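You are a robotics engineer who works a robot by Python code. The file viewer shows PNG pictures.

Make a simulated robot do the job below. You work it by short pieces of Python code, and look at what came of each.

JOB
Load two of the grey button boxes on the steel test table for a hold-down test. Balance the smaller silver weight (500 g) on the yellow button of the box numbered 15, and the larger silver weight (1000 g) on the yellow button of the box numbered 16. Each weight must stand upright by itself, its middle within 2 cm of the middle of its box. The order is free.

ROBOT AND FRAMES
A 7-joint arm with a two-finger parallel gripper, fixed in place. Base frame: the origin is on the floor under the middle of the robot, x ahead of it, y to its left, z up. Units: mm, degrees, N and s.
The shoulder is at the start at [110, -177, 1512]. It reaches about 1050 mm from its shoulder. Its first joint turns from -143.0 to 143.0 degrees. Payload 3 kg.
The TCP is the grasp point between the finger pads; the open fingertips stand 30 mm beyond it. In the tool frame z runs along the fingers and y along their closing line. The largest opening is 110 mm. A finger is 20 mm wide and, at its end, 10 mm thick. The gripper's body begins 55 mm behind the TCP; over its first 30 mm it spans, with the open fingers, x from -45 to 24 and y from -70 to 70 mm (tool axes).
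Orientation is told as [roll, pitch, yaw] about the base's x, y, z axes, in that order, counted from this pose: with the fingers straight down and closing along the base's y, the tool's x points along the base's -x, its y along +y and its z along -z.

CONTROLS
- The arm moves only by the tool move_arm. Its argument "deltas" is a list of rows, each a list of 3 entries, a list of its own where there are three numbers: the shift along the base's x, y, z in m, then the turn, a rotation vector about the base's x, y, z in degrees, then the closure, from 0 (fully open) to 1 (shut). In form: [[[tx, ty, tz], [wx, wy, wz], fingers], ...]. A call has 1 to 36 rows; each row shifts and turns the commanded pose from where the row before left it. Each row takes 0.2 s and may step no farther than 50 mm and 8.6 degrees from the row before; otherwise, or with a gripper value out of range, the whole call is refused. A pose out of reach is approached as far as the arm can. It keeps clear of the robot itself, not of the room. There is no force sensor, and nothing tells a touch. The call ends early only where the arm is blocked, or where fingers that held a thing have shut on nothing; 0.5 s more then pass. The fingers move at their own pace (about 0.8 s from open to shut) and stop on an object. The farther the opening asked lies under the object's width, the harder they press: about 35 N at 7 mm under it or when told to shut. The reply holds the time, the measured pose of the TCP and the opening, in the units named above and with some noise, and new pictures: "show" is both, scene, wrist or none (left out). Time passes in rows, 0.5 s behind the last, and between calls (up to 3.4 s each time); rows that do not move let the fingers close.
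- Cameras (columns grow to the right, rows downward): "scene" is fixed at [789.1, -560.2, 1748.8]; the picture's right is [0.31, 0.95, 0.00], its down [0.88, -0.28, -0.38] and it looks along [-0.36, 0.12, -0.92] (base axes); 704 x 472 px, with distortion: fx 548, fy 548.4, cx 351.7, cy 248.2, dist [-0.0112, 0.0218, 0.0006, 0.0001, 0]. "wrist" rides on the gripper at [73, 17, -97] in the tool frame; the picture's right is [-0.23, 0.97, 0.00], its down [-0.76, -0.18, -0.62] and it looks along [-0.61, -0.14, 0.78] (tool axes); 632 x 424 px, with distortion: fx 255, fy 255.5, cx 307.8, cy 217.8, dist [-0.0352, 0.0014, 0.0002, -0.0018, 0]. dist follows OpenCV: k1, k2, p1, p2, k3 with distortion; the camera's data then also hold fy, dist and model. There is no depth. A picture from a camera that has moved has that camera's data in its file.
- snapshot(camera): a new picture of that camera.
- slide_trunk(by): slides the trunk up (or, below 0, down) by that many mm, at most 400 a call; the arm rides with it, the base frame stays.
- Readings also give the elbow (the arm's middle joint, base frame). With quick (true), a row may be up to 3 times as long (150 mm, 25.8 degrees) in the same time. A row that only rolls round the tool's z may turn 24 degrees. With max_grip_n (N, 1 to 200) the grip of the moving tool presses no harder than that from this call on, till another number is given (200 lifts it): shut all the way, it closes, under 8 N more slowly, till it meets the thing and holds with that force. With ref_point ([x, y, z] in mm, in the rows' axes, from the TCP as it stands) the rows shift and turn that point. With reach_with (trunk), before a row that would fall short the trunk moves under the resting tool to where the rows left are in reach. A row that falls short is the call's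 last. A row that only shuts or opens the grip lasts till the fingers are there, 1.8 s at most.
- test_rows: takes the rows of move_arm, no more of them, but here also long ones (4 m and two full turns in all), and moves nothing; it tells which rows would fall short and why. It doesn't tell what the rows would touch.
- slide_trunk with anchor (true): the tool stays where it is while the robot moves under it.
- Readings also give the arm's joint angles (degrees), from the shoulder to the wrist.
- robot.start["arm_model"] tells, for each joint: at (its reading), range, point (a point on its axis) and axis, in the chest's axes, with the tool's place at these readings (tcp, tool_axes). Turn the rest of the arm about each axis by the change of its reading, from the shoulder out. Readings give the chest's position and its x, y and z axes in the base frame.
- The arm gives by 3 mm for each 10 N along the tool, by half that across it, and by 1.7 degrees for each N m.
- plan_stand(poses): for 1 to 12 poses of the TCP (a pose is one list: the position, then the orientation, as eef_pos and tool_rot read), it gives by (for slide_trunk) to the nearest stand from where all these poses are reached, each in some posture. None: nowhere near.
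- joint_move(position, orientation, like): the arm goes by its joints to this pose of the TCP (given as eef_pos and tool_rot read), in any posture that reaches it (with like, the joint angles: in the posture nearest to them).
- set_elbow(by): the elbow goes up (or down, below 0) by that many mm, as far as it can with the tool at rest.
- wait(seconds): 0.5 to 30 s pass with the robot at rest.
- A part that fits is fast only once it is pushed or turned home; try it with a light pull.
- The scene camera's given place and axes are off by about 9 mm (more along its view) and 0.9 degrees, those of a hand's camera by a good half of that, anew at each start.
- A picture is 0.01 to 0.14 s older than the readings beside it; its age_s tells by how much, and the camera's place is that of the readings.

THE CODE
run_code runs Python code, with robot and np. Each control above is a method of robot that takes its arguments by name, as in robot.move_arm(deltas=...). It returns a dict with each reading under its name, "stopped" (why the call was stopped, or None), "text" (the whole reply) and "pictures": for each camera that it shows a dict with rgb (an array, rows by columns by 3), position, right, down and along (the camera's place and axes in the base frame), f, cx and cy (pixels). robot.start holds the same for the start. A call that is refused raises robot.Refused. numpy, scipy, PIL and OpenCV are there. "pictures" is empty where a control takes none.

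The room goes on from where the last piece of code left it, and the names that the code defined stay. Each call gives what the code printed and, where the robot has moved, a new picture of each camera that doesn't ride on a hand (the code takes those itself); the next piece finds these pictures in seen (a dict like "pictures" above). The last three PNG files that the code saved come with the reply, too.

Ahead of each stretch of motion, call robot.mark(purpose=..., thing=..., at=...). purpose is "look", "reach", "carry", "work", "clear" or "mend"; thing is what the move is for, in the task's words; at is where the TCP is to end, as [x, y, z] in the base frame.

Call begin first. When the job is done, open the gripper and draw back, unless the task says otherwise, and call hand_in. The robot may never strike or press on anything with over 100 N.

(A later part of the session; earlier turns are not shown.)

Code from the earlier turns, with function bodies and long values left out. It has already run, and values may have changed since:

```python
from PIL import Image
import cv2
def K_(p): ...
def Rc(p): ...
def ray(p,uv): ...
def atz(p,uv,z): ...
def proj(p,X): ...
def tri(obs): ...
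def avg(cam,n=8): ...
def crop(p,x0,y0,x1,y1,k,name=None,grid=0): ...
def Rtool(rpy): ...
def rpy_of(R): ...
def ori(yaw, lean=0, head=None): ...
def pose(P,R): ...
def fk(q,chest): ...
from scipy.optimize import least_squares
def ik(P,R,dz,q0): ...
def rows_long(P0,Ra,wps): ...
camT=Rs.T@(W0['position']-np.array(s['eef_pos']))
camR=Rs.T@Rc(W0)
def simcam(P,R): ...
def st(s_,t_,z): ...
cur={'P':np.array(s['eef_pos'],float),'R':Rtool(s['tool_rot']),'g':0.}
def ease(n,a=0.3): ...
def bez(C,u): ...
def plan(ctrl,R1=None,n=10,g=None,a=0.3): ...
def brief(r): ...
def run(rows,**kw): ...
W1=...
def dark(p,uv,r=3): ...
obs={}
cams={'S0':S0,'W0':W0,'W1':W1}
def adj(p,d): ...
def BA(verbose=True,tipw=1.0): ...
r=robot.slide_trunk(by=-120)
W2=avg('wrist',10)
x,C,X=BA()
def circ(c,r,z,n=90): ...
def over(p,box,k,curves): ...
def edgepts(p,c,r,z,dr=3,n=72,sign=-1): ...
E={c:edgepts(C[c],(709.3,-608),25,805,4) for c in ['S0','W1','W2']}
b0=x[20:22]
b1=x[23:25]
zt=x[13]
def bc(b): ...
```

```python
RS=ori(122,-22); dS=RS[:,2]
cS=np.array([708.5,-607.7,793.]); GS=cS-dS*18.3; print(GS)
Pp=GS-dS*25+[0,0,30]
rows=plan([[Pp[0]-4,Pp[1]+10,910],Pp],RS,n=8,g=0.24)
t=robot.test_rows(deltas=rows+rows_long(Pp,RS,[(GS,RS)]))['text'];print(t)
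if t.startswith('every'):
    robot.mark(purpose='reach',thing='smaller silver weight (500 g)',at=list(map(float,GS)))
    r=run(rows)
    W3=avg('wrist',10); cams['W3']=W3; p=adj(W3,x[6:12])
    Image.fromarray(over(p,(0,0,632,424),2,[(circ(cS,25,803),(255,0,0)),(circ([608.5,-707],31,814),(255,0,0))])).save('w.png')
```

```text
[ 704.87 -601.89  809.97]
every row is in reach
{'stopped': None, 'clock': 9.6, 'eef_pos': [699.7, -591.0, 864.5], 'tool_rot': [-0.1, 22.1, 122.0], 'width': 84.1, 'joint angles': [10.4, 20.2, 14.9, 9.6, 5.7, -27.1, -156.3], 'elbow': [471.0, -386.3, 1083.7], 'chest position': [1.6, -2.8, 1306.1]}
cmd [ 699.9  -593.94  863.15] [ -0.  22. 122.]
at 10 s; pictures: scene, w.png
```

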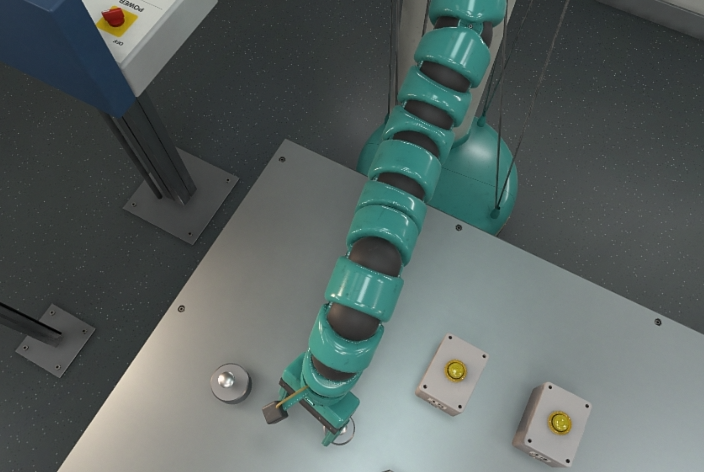

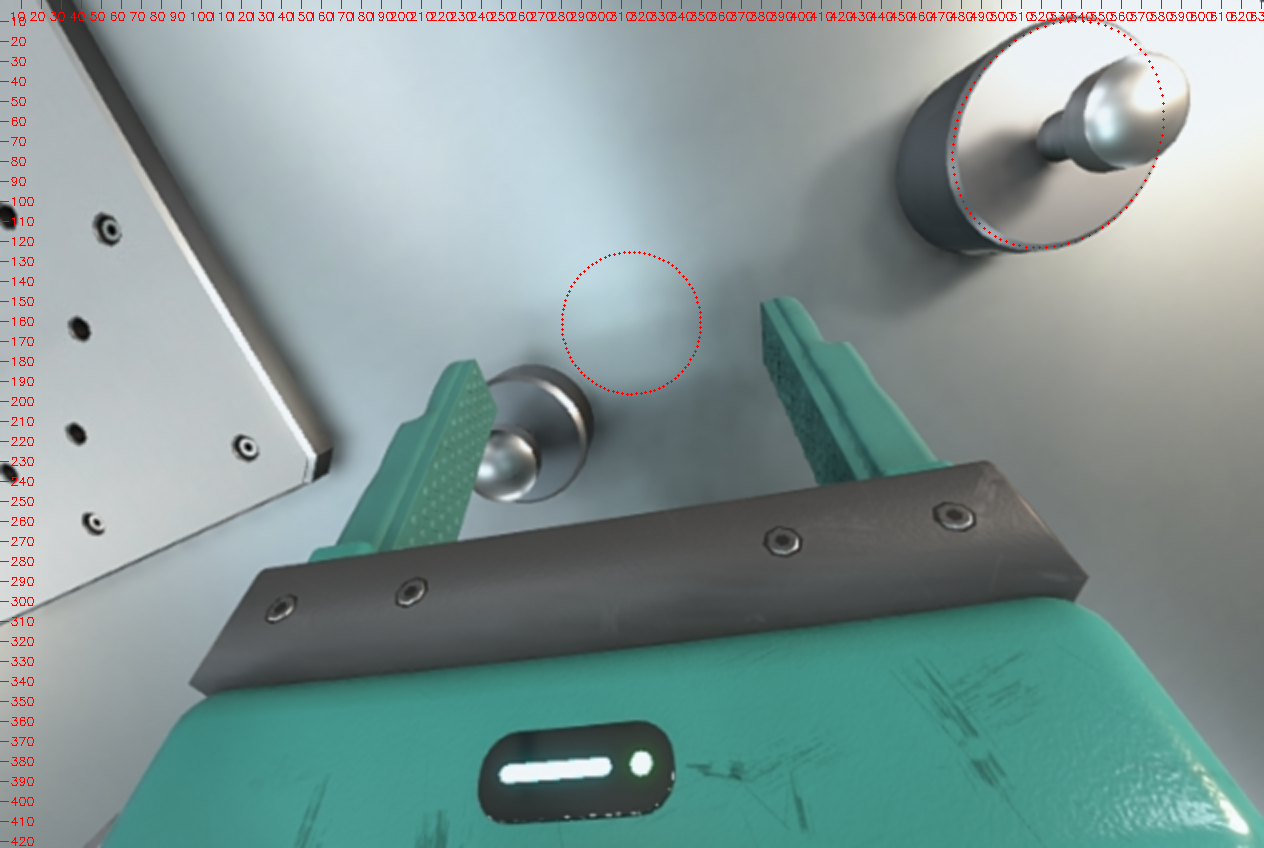

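```python
S3=avg('scene',8); W3b=avg('wrist',6)
print('still',np.abs(W3b['rgb']-W3['rgb'])[175:255,230:300].mean())
obs['p0']['W3']=dark(W3,(38,216),6); obs['p2']['W3']=dark(W3,(39.5,164),8)
obs['p3']={'W1':dark(W1,(203.3,80.5),2),'W2':dark(W2,(156.2,93.7),2),'W3':dark(W3,(123.5,223),2)}
obs['p4']={'W1':dark(W1,(140.7,105.7),2),'W2':dark(W2,(74.7,127.7),2),'W3':dark(W3,(47.5,261),2)}
x,C,X=BA()
S3a=adj(S3,x[:6])
print('box1 screws now',[ (dark(S3,obs[f'b1s{i}']['S0'])-obs[f'b1s{i}']['S0']).round(2) for i in range(4)])
print(atz(C['W3'],(260,218.5),803),atz(C['W3'],(252,232),825))
cS2=atz(C['W3'],(260,218.5),803)
cv=[(circ(cS2,25,803),(255,0,0)),(circ(cS2,26,x[12]),(0,0,255))]
Image.fromarray(np.hstack([over(C['W3'],(215,170,315,265),8,cv),over(S3a,(310,405,370,452),16,cv)[:752].tolist()+[[[0,0,0]]*960]*8]).astype(np.uint8)).save('a.png')
cL=np.array([608.5,-707,0])
cv=[(circ(cL,31,814),(255,0,0)),(circ(cL,32,x[12]),(0,0,255))]
Image.fromarray(over(C['W3'],(435,0,605,135),7,cv)).save('b.png')
```

```text
still 1.3700853174603176
S0 {'b0s0': (0.1, 0.1), 'b0s1': (0.1, 0.1), 'b0s2': (-0.0, -0.0), 'b0s3': (-0.1, 0.1), 'b1s0': (-0.0, 0.1), 'b1s1': (0.2, -0.1), 'b1s2': (-0.1, 0.0), 'b1s3': (0.1, -0.0), 'b2s0': (-0.1, -0.1), 'b2s1': (0.1, -0.0), 'b2s2': (-0.1, -0.1), 'b2s3': (0.1, 0.0), 't0': (-0.0, 0.1), 't1': (-0.1, -0.2), 't2': (-0.0, 0.1), 't3': (0.1, -0.1)}
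W0 {'t0': (0.0, -0.0), 't1': (0.0, 0.1), 't2': (0.0, -0.1)}
W1 {'b0s0': (0.1, -0.0), 'b0s1': (0.0, -0.1), 'b0s2': (-0.1, 0.1), 'b0s3': (0.0, 0.1), 'b1s0': (0.0, -0.1), 'b1s1': (-0.0, 0.2), 'b1s3': (0.0, -0.1), 'b2s2': (0.1, 0.1), 'b2s3': (-0.2, 0.0), 't3': (-0.0, -0.1), 'p0': (-0.0, 0.0), 'p1': (-0.0, 0.0), 'p2': (-0.2, -0.1), 'p3': (0.1, -0.1), 'p4': (0.3, -0.0)}
W2 {'b0s2': (0.1, 0.0), 'b1s3': (0.0, -0.0), 'b2s2': (-0.2, -0.1), 'b2s3': (0.1, 0.0), 't1': (-0.1, -0.0), 'p0': (-0.1, 0.0), 'p1': (0.0, -0.0), 'p2': (-0.1, 0.0), 'p3': (0.1, 0.1), 'p4': (0.0, -0.0)}
W3 {'p0': (0.2, -0.0), 'p2': (0.3, 0.0), 'p3': (-0.2, -0.0), 'p4': (-0.3, 0.1)}
tips [[-0.2, 0.0], [-0.0, 0.3], [0.0, 0.1], [-0.3, -0.3]]
cost 17.286358329581436 scene [ 6.56  6.48 -3.94 -0.47  0.07 -0.81] wrist [-2.6   3.95 -6.48  0.51  0.43 -0.65] [0.42 0.62 1.34 0.16 0.12 0.12]
table,boxtop,.. [774.4  846.88  46.27  31.21   9.74  54.99  30.11 794.31] [1.96 1.75 0.19 0.15 0.24 0.43 0.68 2.18]
boxes [ 568.27 -485.09  -44.2   706.04 -346.36  -46.97  829.82 -218.58  -44.9 ] [0.79 0.68 0.22 0.8  1.13 0.22 1.15 1.69 0.24]
box1 screws now [array([0., 0.]), array([0., 0.]), array([-0.01, -0.  ]), array([-0.,  0.])]
[ 732.63 -552.06  803.  ] [ 731.57 -549.01  825.  ]
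at 10 s; pictures: a.png, b.png
```

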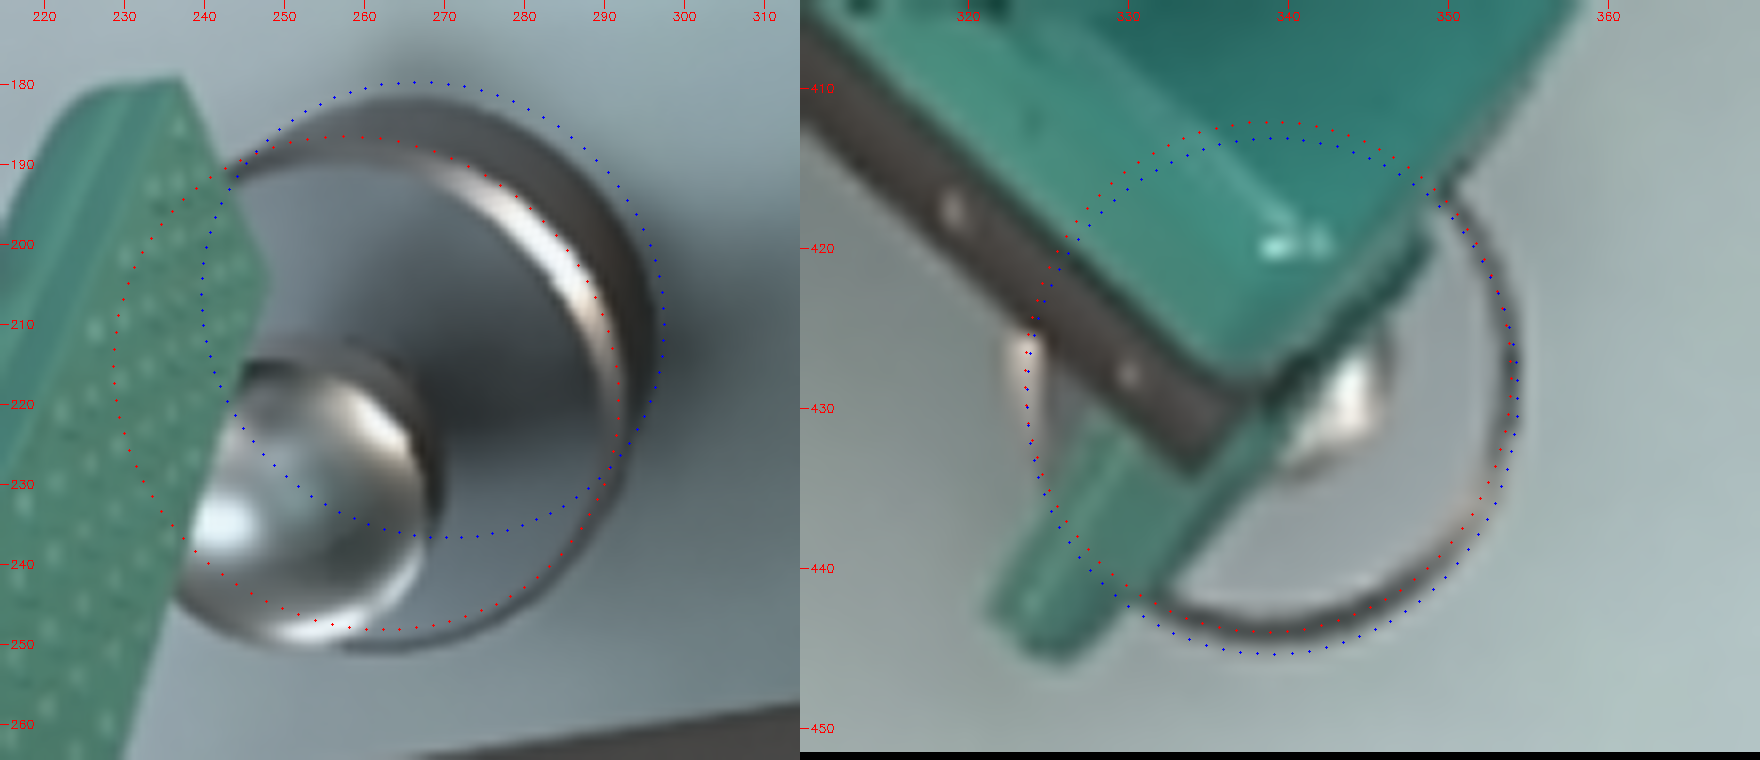

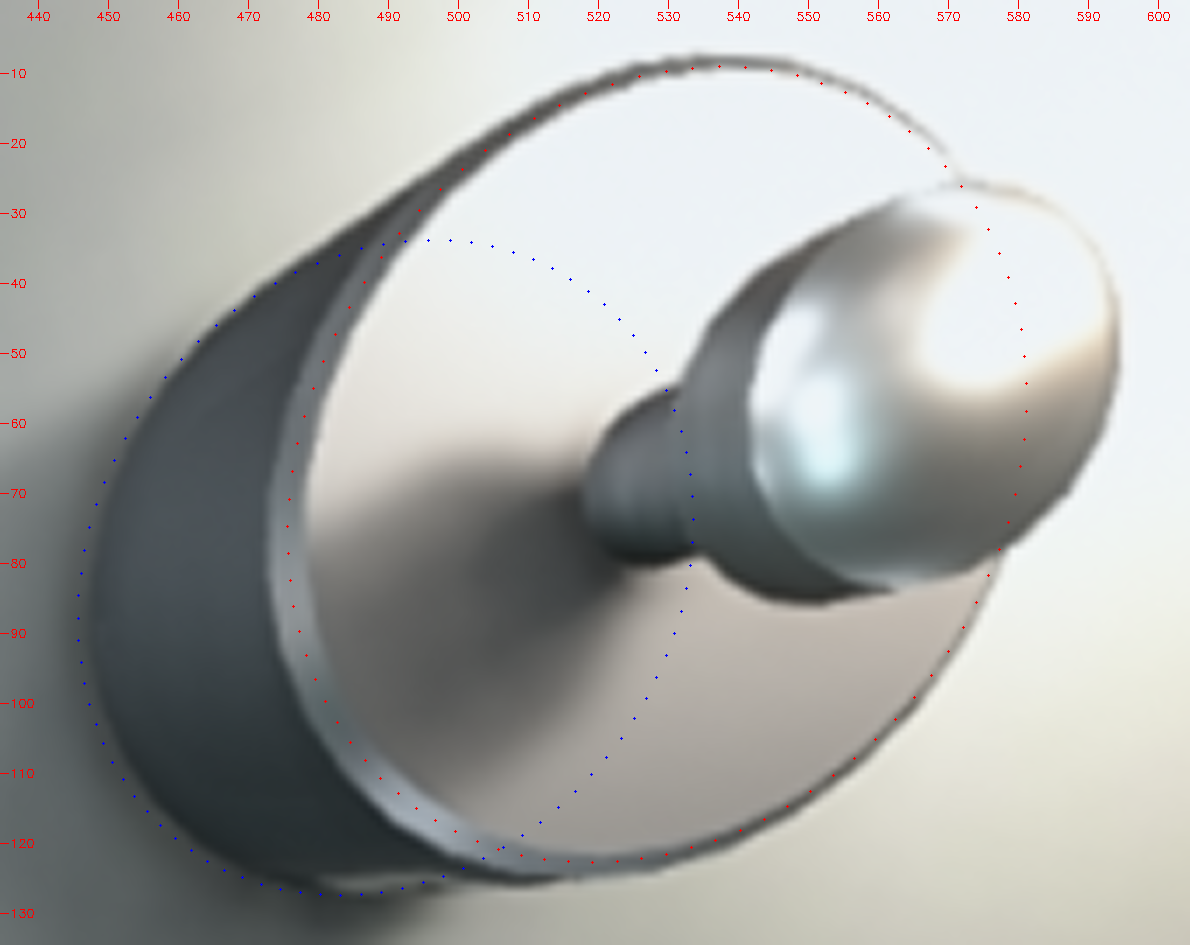

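```python
def fitc(p,groups,c0):
    def f(q):
        r=[]
        for pts,z,rad in groups:
            z=q[2] if z is None else z
            r+=[np.linalg.norm(atz(p,u,z)[:2]-q[:2])-rad for u in pts]
        return r
    so=least_squares(f,c0); print('fit',so.x,np.round(so.fun,1)); return so.x
q=fitc(C['W3'],[([(262,251),(270,250.3),(280,245),(288,236.5),(292.5,226)],None,26),([(266,181.3),(255,184),(280,185.3),(290,194),(296.5,210)],x[12]+1.5,26)],[732,-551,804])
print('plate corner',atz(C['W3'],(157,226),794))
cS=np.array([q[0],q[1],793.5]); GS=cS-dS*18.3
off=np.array(r['eef_pos'])-cur['P']; print('offset',off)
Pp=GS-dS*15+[0,0,24]-off
ty=RS[:,1]; outw=np.array([dS[0],dS[1],0]);outw/=np.linalg.norm(outw)
rows=plan([cur['P']-ty*30+outw*6+[0,0,6],cur['P']-ty*50+outw*2+[0,0,4],Pp],RS,n=7)
P=cur['P']+off
for d,_,_ in rows:
    P=P+np.array(d)*1000; v=P+dS*30-cS; print(round(v@ty,1),round(v@outw,1),round(P[2]-31.6,1))
t=robot.test_rows(deltas=rows+rows_long(Pp,RS,[(GS,RS)]))['text'];print(t)
if t.startswith('every') and np.linalg.norm(q[:2]-[732,-551])<3:
    robot.mark(purpose='reach',thing='smaller silver weight (500 g)',at=list(map(float,GS)))
    r=run(rows)
    W4=avg('wrist',8); p=adj(W4,x[6:12])
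    Image.fromarray(over(p,(200,100,430,280),6,[(circ(cS,26,q[2]),(255,0,0)),(circ(cS,26,x[12]+1.5),(0,0,255))])).save('w.png')
```

```text
fit [ 732.76 -550.5   802.98] [ 0.1  0.3 -0.3 -0.2  0.4  0.3 -0.2  0.  -0.2 -0. ]
plate corner [ 816.18 -508.02  794.  ]
offset [-0.2   2.94  1.35]
46.0 28.7 833.6
35.2 30.2 835.2
20.0 29.6 835.7
7.0 22.9 832.0
1.1 11.0 824.6
0.0 1.8 818.7
-0.0 -1.2 816.8
every row is in reach
{'stopped': None, 'clock': 11.8, 'eef_pos': [725.5, -540.1, 846.7], 'tool_rot': [0.0, 22.1, 122.2], 'width': 84.1, 'joint angles': [7.3, 19.8, 13.3, 9.5, 2.5, -26.9, -150.4], 'elbow': [491.5, -352.5, 1074.9], 'chest position': [1.7, -2.5, 1306.1]}
cmd [ 726.36 -542.87  847.02] [ -0.  22. 122.]
at 12 s; pictures: scene, w.png
```

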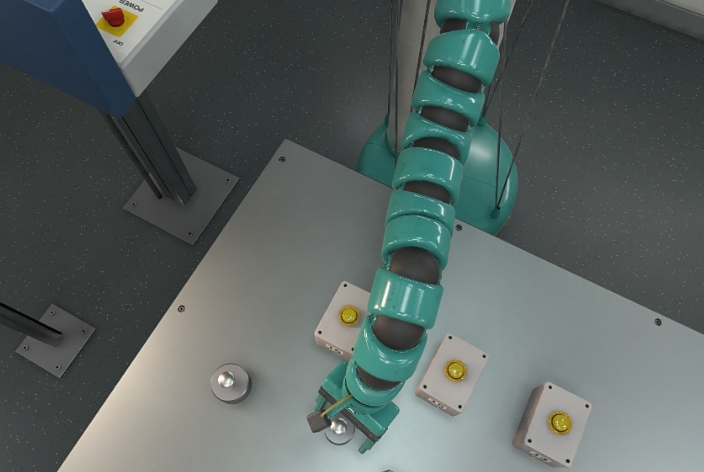

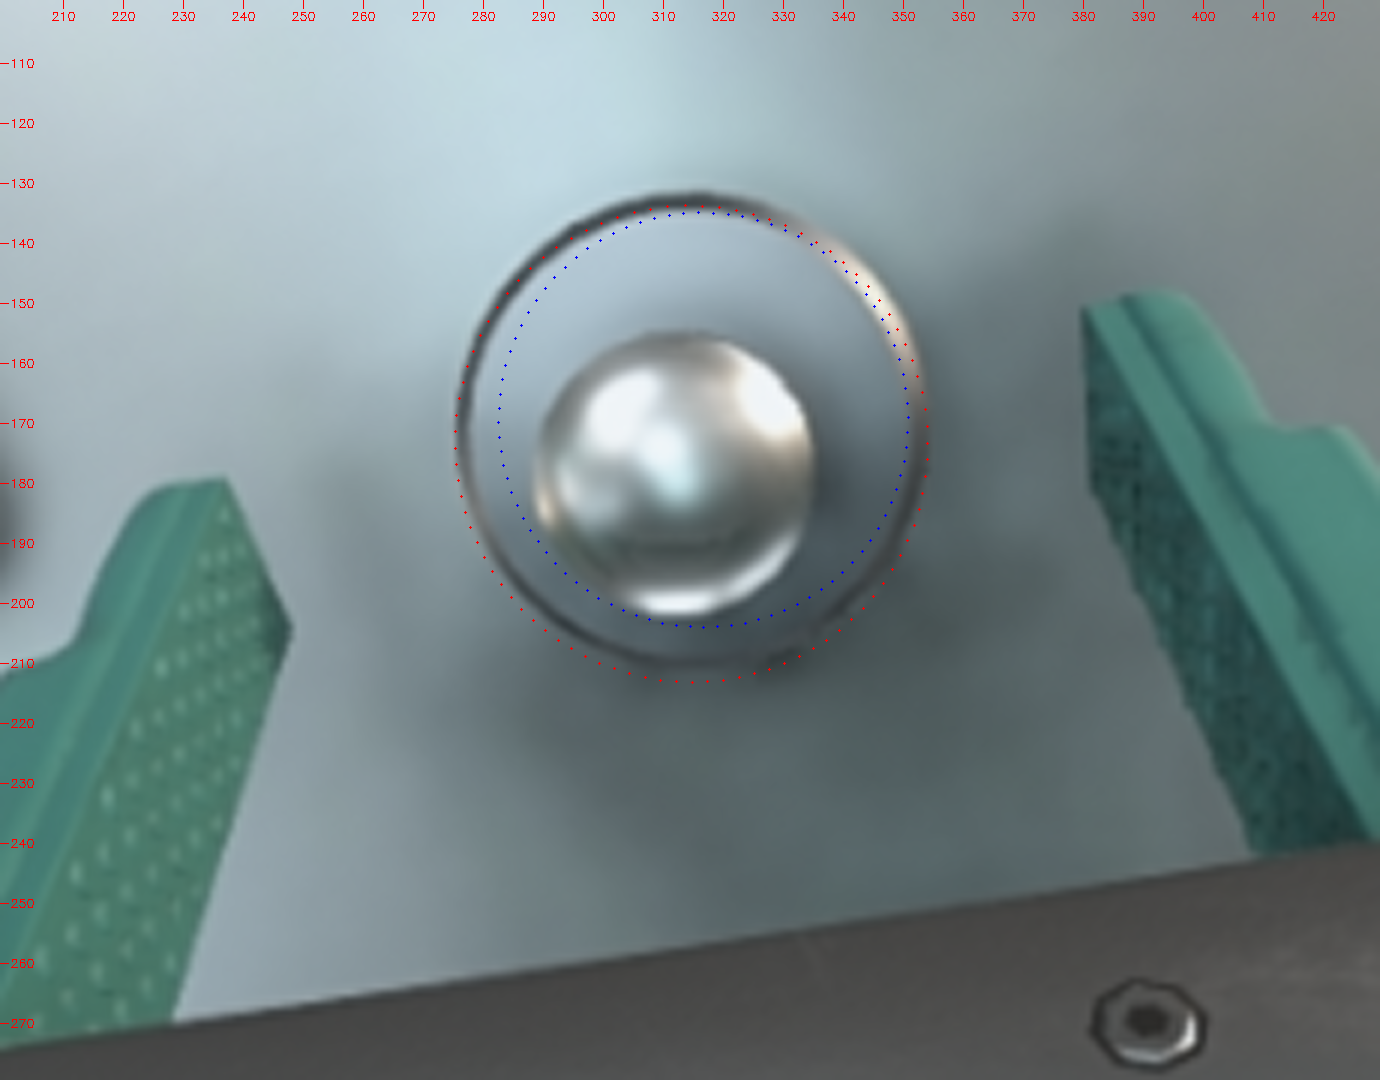

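```python
def tcp_of(Wp):
    R=Rc(Wp)@camR.T; return np.array(Wp['position'])-R@camT,R
q=fitc(p,[([(314.5,131.3),(275.3,171),(354.3,171),(314.5,211.2)],803,26)],[732,-551,803])
cS=np.array([q[0],q[1],793.5]); GS=cS-dS*18.3
Pm,Rm=tcp_of(W4); off=Pm-cur['P']; print(Pm,off,GS)
rows=plan([GS-off],RS,n=5)
robot.mark(purpose='reach',thing='smaller silver weight (500 g)',at=list(map(float,GS)))
r=run(rows)
W5=avg('wrist',3); p5=adj(W5,x[6:12]); print(tcp_of(W5)[0])
e=edgepts(p5,cS,25,803,4); P=np.array([atz(p5,u,803)[:2] for u in e]); so=least_squares(lambda q:np.linalg.norm(P-q[:2],axis=1)-q[2],[cS[0],cS[1],25],loss='soft_l1',f_scale=.3); print(len(e),so.x)
if r['stopped'] is None and len(e)>20 and np.linalg.norm(so.x[:2]-cS[:2])<3:
    r=run([[[0,0,0],[0,0,0],1.0]])
W6=avg('wrist',8); p6=adj(W6,x[6:12]); print(tcp_of(W6)[0])
Image.fromarray(over(p6,(200,100,430,280),6,[(circ(cS,26,803),(255,0,0))])).save('w.png')
```

```text
fit [ 733.27 -551.88  803.  ] [0. 0. 0. 0.]
[ 728.36 -539.71  847.69] [2.   3.16 0.67] [ 729.64 -546.06  810.47]
{'stopped': None, 'clock': 13.1, 'eef_pos': [727.6, -547.7, 812.4], 'tool_rot': [0.0, 22.1, 122.2], 'width': 84.1, 'joint angles': [8.2, 21.4, 12.3, 5.4, -0.1, -22.7, -150.9], 'elbow': [498.7, -353.9, 1072.2], 'chest position': [1.7, -2.4, 1306.2]}
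cmd [ 727.63 -549.23  809.8 ] [ -0.  22. 122.]
[ 728.85 -545.62  811.72]
58 [ 731.92 -550.91   25.13]
{'stopped': None, 'clock': 14.5, 'eef_pos': [727.7, -545.8, 813.1], 'tool_rot': [0.1, 22.0, 122.4], 'width': 51.6, 'joint angles': [8.2, 21.6, 12.2, 5.1, -0.5, -22.5, -150.9], 'elbow': [500.7, -353.5, 1075.2], 'chest position': [2.7, -3.2, 1307.1]}
cmd [ 727.63 -549.23  809.8 ] [ -0.  22. 122.]
[ 729.54 -544.39  812.27]
at 15 s; pictures: scene, w.png
```

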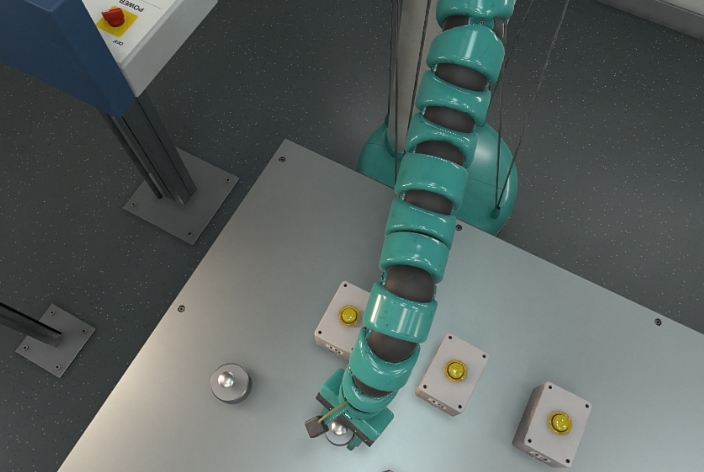

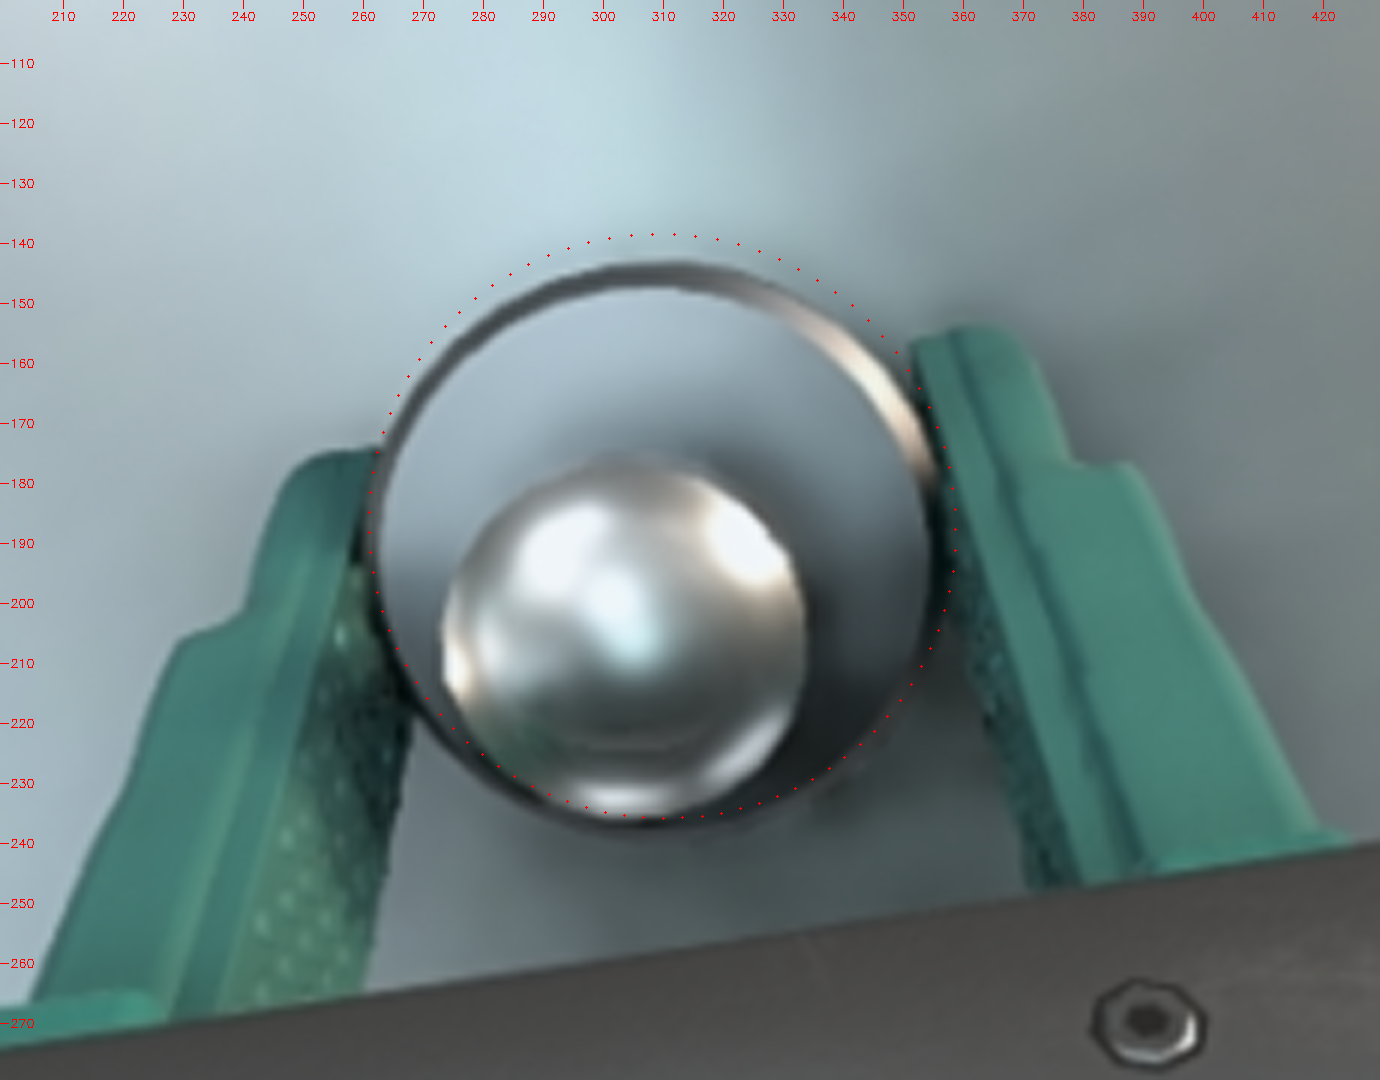

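```python
Pg,Rg=tcp_of(W6); c=atz(p6,(308.7,190.7),802); botT=Rg.T@(np.array([c[0],c[1],x[12]])-Pg); upT=Rg.T@np.array([0,0,1.]); print(c,botT,rpy_of(Rg))
b1=np.array([x[23],x[24],x[13]])
off=np.array([1.,3.,0])
Pa=b1+[0,0,40]-RS@botT
rows=plan([cur['P']+[0,0,125],cur['P']+[-5,30,135],Pa-off+[3,-60,14],Pa-off],RS,n=15)
t=robot.test_rows(deltas=rows+[[[0,0,-.035],[0,0,0],1.]])['text'];print(t)
if t.startswith('every'):
    robot.mark(purpose='carry',thing='smaller silver weight (500 g)',at=list(map(float,Pa-[0,0,32])))
    r=run(rows)
    W7=avg('wrist',10); p7=adj(W7,x[6:12]); print(tcp_of(W7)[0],rpy_of(tcp_of(W7)[1]))
    Image.fromarray(over(p7,(180,40,460,290),5,[(circ(X[f'b1s{i}'],3,x[13],16),(255,0,0)) for i in range(4)]+[(circ(b1,17.5,x[13]+5),(255,255,0))])).save('w.png')
```

```text
[ 733.35 -551.08  802.  ] [-7.13  0.36 37.99] [ -0.02  22.11 122.22]
every row is in reach
{'stopped': None, 'clock': 17.8, 'eef_pos': [700.8, -339.9, 927.3], 'tool_rot': [0.1, 22.0, 122.3], 'width': 51.6, 'joint angles': [-13.7, 13.1, 24.6, 22.0, 24.4, -39.2, -123.5], 'elbow': [448.0, -277.6, 1070.6], 'chest position': [1.8, -1.8, 1307.2]}
cmd [ 701.3  -342.71  924.77] [ -0.  22. 122.]
[ 701.79 -338.53  925.76] [  0.    21.95 122.14]
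at 18 s; pictures: scene, w.png
```

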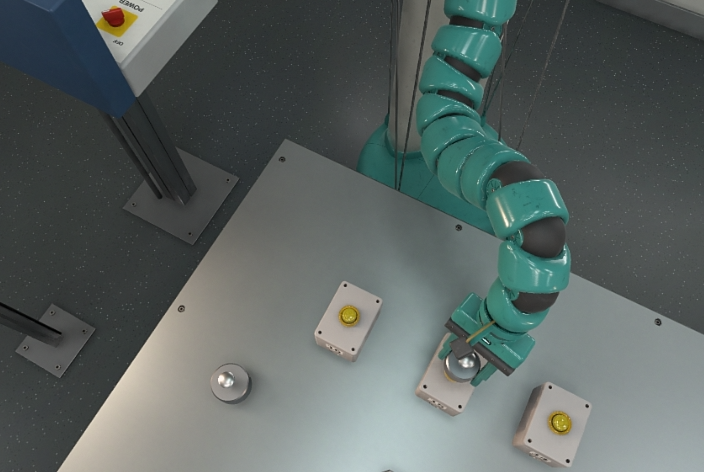

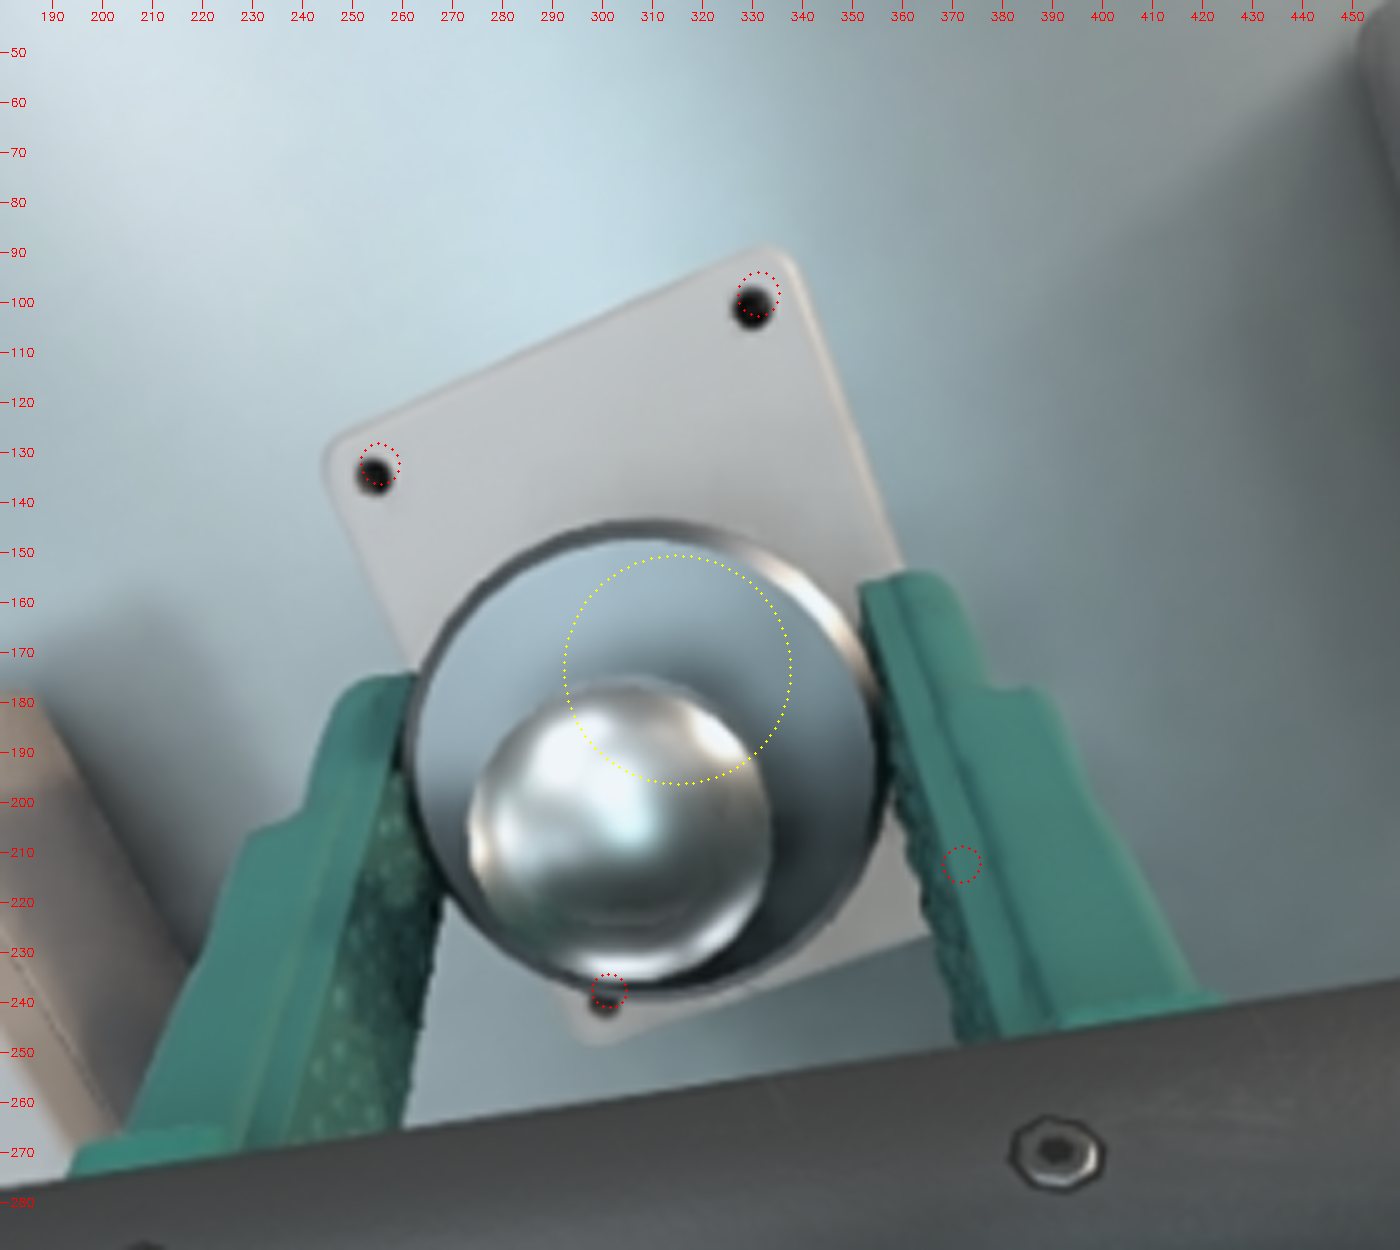

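```python
def boxfit(p,k,uv):
    def pts(q):
        h=np.radians(q[3]); ex=np.array([np.cos(h),np.sin(h),0]); ey=np.array([-np.sin(h),np.cos(h),0])
        return [q[:3]+a*x[14]*ex+b*x[15]*ey for a,b in [(-1,-1),(-1,1),(1,1),(1,-1)]]
    q0=np.array([x[20+3*k],x[21+3*k],x[13],x[22+3*k]])
    so=least_squares(lambda q:np.r_[np.concatenate([proj(p,pts(q)[i])[0]-u for i,u in uv.items()])/.15,(q[2]-q0[2])/3,(q[3]-q0[3])/.3],q0)
    print('box',so.x,so.fun.round(1)); return so.x
bq=boxfit(p7,1,{2:dark(W7,(254.5,134.5),6),3:dark(W7,(330,101),6),1:np.array((300.5,239.7))})
P7,R7=tcp_of(W7); print('bottom',P7+R7@botT,'up',R7@upT)
def bc(b): return [(circ(b,17.5,x[13]),(255,0,0)),(circ(b,13,x[13]+5,60),(255,255,255)),(circ(b,10,x[13]+11,40),(0,0,255))]
Image.fromarray(np.hstack([over(C['W1'],(360,178,400,218),11,bc(x[20:22])),over(C['W1'],(232,210,272,250),11,bc(x[23:25])),over(C['W2'],(85,295,125,335),11,bc(x[26:28])),over(C['S0'],(540,403,580,443),11,bc(x[26:28]))])).save('b.png')
```

```text
box [ 706.21 -344.21  846.52  -46.97] [ 0.2  1.2  0.4 -0.8 -0.7 -0.4 -0.1  0. ]
bottom [ 705.52 -345.14  887.86] up [ 0. -0.  1.]
at 18 s; pictures: b.png
```

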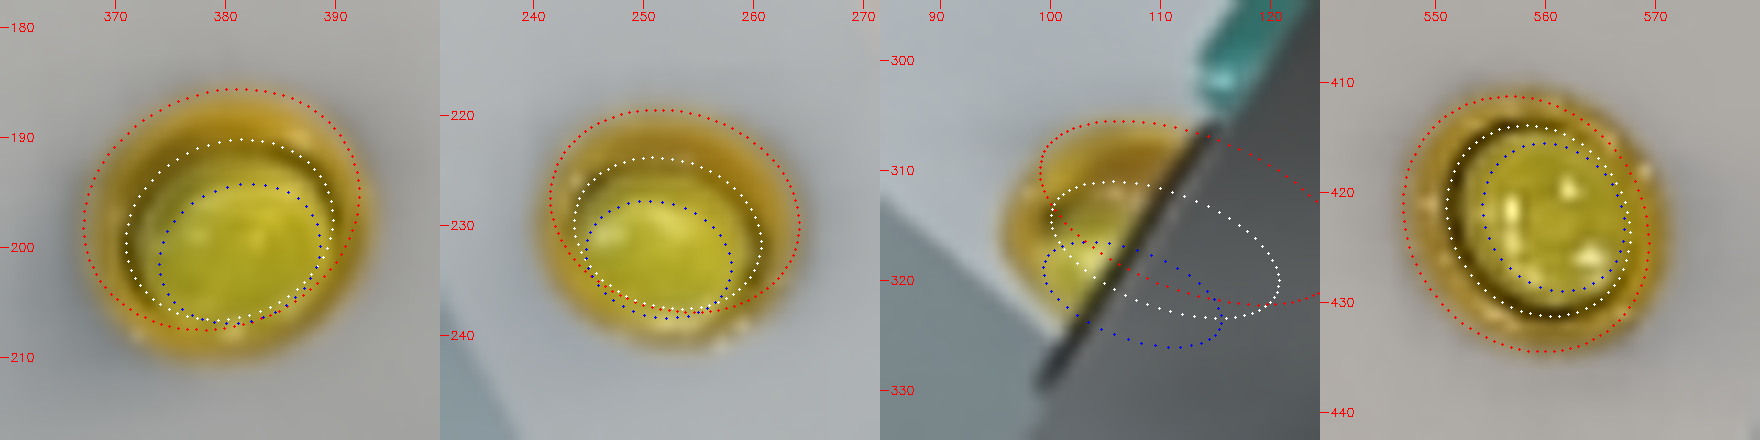

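```python
d=bq[:3]+[0,0,8.5]-(P7+R7@botT); print(d)
robot.mark(purpose='carry',thing='smaller silver weight (500 g)',at=list(map(float,P7+d)))
r=run(plan([cur['P']+d],n=7,a=0.45))
W8=avg('wrist',10); p8=adj(W8,x[6:12]); P8,R8=tcp_of(W8); print(P8,rpy_of(R8),'moved',P8-P7)
def boxnow(p,k,idx):
    return boxfit(p,k,{i:dark(p,dark(p,proj(p,X[f'b{k}s{i}'])[0],9),7) for i in idx})
bq8=boxnow(p8,1,[2,3]); print('bottom rel box',P8+R8@botT-bq8[:3])
Image.fromarray(np.hstack([crop(W7,220,70,400,270,4,None,10),crop(W8,220,70,400,270,4,None,10)])).save('w.png')
```

```text
[  0.69   0.93 -32.84]
{'stopped': None, 'clock': 19.4, 'eef_pos': [701.2, -339.2, 893.9], 'tool_rot': [0.2, 22.1, 122.4], 'width': 51.6, 'joint angles': [-21.0, 11.9, 28.8, 19.6, 29.9, -36.2, -121.5], 'elbow': [438.9, -276.5, 1061.4], 'chest position': [2.7, -2.7, 1308.7]}
cmd [ 701.99 -341.78  891.93] [ -0.  22. 122.]
[ 702.23 -338.07  893.48] [  0.02  22.07 122.25] moved [  0.44   0.46 -32.28]
box [ 705.97 -345.35  845.64  -47.1 ] [ 0.   0.1 -0.  -0.1 -0.4 -0.4]
bottom rel box [0.04 0.6  9.96]
at 19 s; pictures: scene, w.png
```

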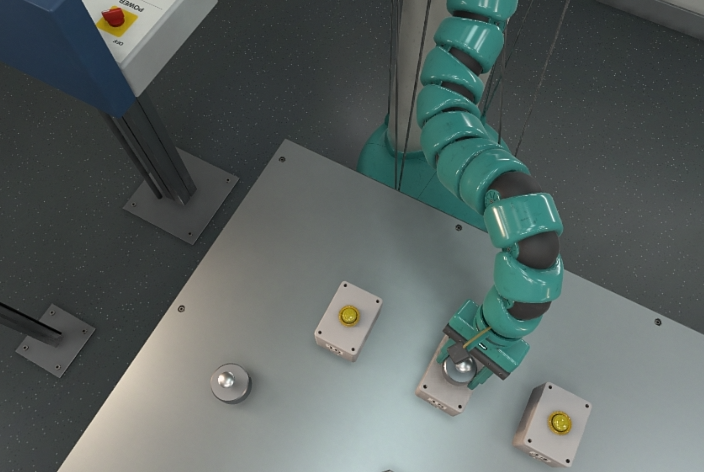

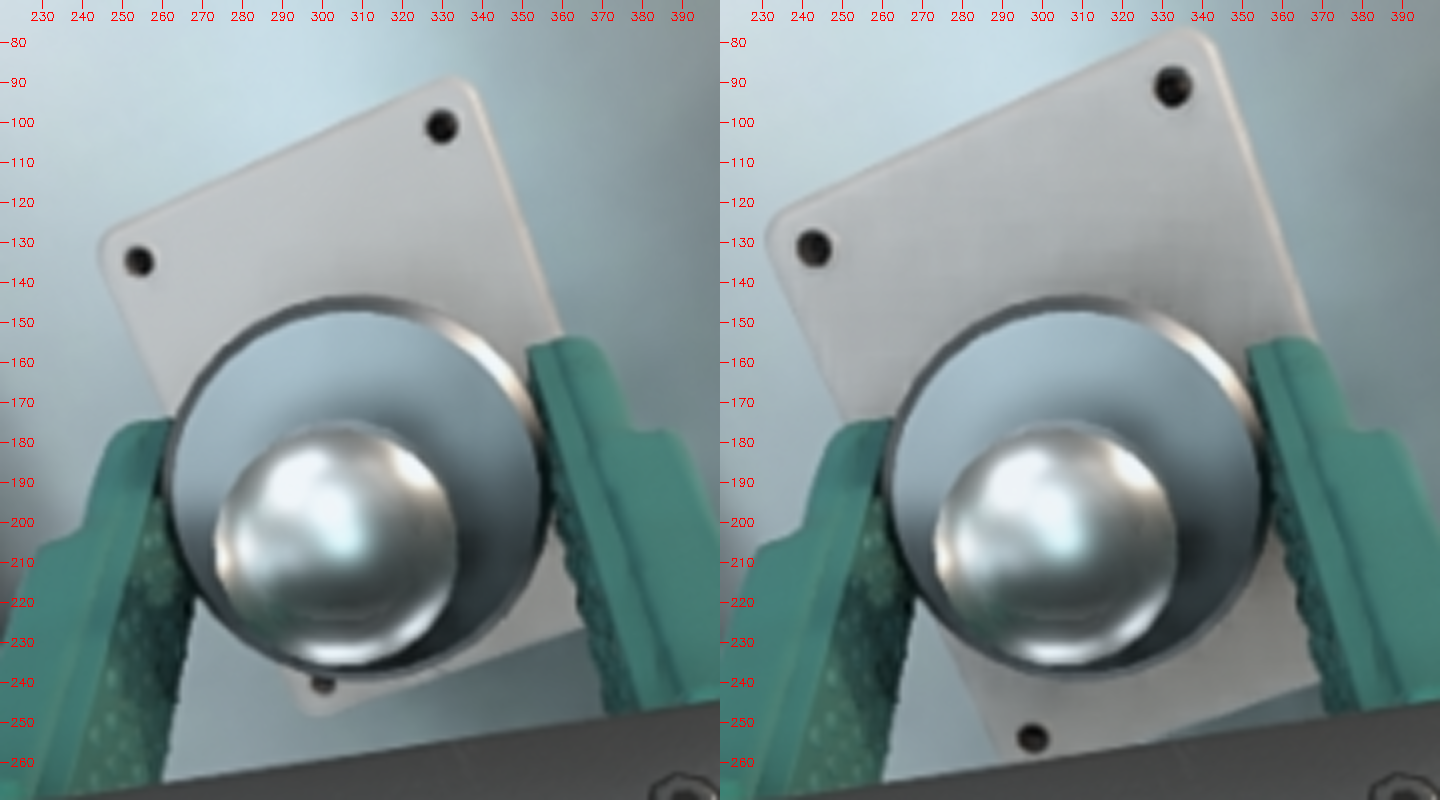

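```python
r=run([[[0,0,-.002],[0,0,0],1.],[[0,0,-.002],[0,0,0],1.]])
W9=avg('wrist',10); p9=adj(W9,x[6:12]); P9,R9=tcp_of(W9); print(P9,rpy_of(R9),'moved',P9-P8)
for pp,Pq,Rq in [(p8,P8,R8),(p9,P9,R9)]:
    b=boxnow(pp,1,[1,2,3]); print('bottom rel box',Pq+Rq@botT-b[:3])
Image.fromarray(np.hstack([crop(W8,220,70,400,270,4,None,10),crop(W9,220,70,400,270,4,None,10)])).save('w.png')
```

```text
{'stopped': None, 'clock': 20.1, 'eef_pos': [701.9, -338.2, 891.6], 'tool_rot': [0.2, 22.2, 122.2], 'width': 51.6, 'joint angles': [-21.2, 11.9, 28.7, 19.4, 29.6, -36.0, -121.6], 'elbow': [442.1, -276.0, 1061.5], 'chest position': [2.6, -2.4, 1309.1]}
cmd [ 701.99 -341.78  887.93] [ -0.  22. 122.]
[ 703.16 -338.8   891.77] [ -0.    22.1  122.14] moved [ 0.93 -0.73 -1.71]
box [ 705.73 -345.41  846.1   -46.92] [-1.  -0.7  0.1  1.8  0.8 -1.2 -0.3  0.2]
bottom rel box [0.28 0.65 9.5 ]
box [ 706.1  -346.35  848.51  -46.91] [-0.9 -2.3 -1.9  3.1  2.5 -1.   0.5  0.2]
bottom rel box [0.85 0.86 5.38]
at 20 s; pictures: scene, w.png
```

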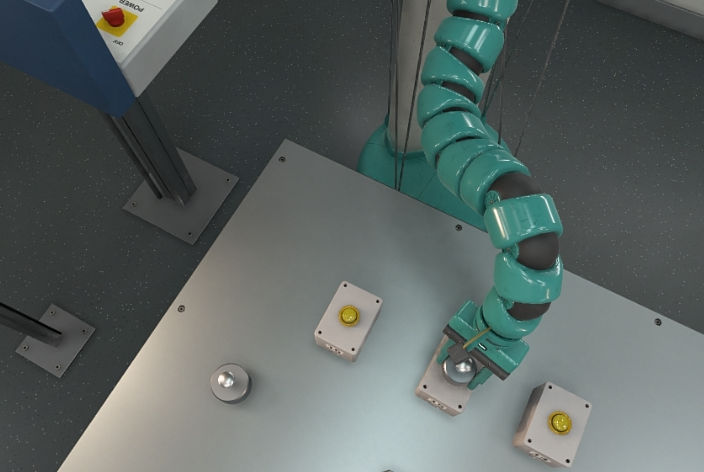

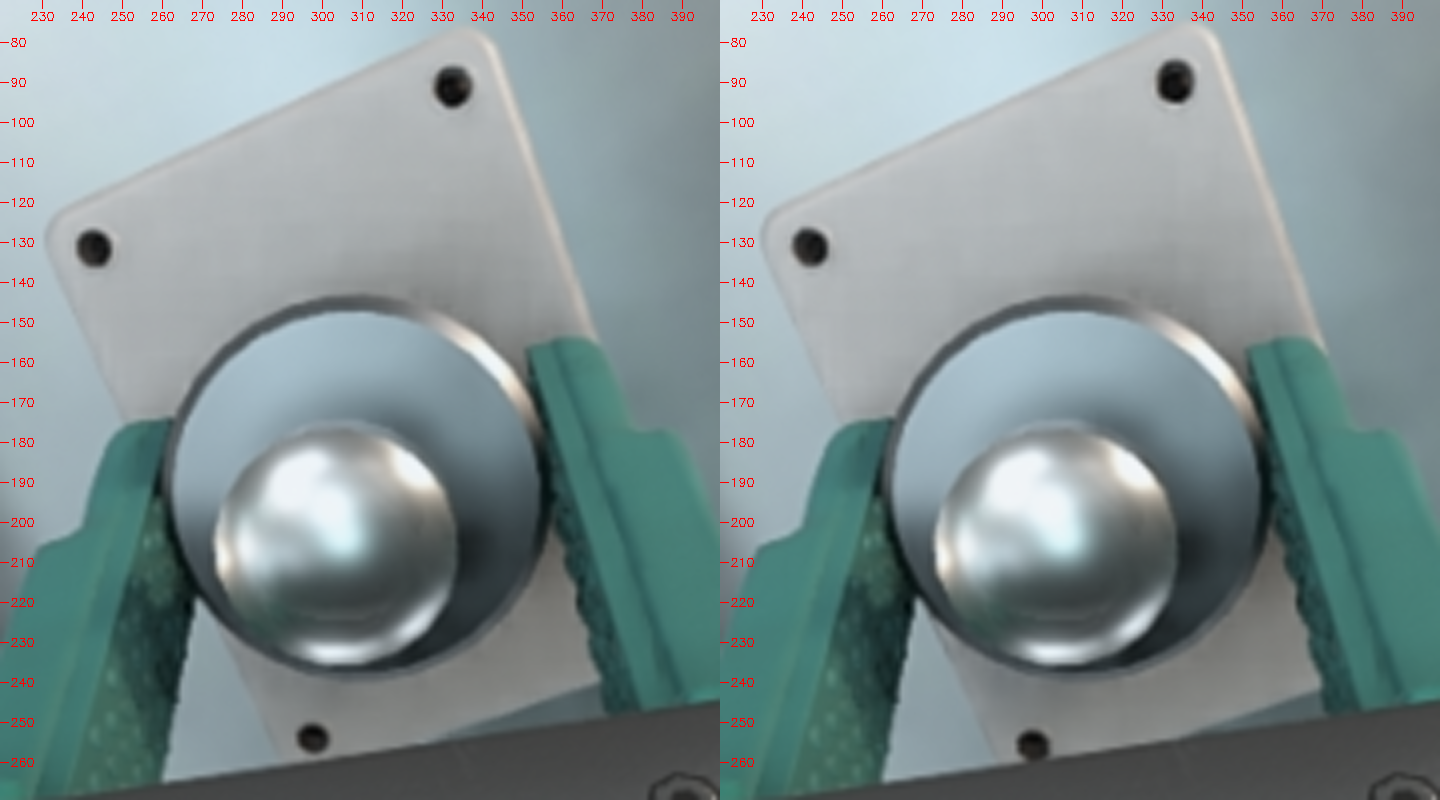

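```python
robot.mark(purpose='clear',thing='smaller silver weight (500 g)',at=list(map(float,P9)))
r=run([[[0,0,0],[0,0,0],0.15]])
W10=avg('wrist',8); p10=adj(W10,x[6:12]); P10,R10=tcp_of(W10); print(P10)
b=boxnow(p10,1,[2,3])
def ringfit(p,c,rad,z,dr=4):
    e=edgepts(p,c,rad,z,dr); P=np.array([atz(p,u,z)[:2] for u in e]); so=least_squares(lambda q:np.linalg.norm(P-q[:2],axis=1)-q[2],[c[0],c[1],rad],loss='soft_l1',f_scale=.3); print('ring',len(e),so.x); return so.x,len(e)
ringfit(p10,b,25,882)
crop(W10,190,60,430,280,5,'w.png',10)
cL=np.array([608.5,-707,798.])
for yL,yB,lean in [(110,110,22),(100,100,24),(110,95,22),(115,122,22),(105,105,27)]:
    RL=ori(yL,-lean);RB=ori(yB,-lean);GL=cL-RL[:,2]*16
    w_=[(cur['P']+[0,0,25],RS),(cur['P']+outw*70+[0,0,42],RS),(GL+[0,0,75],RL),(GL,RL),(GL+[0,0,100],RL),([566,-520,930],RB),([566,-478,922],RB),([566,-478,888],RB),([566,-478,915],RB),([590,-560,945],RB)]
    print(yL,yB,lean,robot.test_rows(deltas=rows_long(cur['P'],cur['R'],w_))['text'][:160])
```

```text
{'stopped': None, 'clock': 21.3, 'eef_pos': [701.2, -339.7, 888.3], 'tool_rot': [0.3, 22.1, 122.5], 'width': 93.8, 'joint angles': [-21.2, 11.8, 28.6, 19.4, 29.5, -35.9, -121.6], 'elbow': [437.0, -276.3, 1059.2], 'chest position': [2.9, -2.6, 1309.0]}
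cmd [ 701.99 -341.78  887.93] [ -0.  22. 122.]
[ 701.91 -337.2   888.5 ]
box [ 705.46 -344.55  846.68  -47.11] [ 0.   0.1 -0.  -0.1 -0.1 -0.4]
ring 57 [ 705.62 -342.84   24.9 ]
110 110 22 every row is in reach
100 100 24 every row is in reach
110 95 22 every row is in reach
115 122 22 every row is in reach
105 105 27 every row is in reach
at 21 s; pictures: scene, w.png
```

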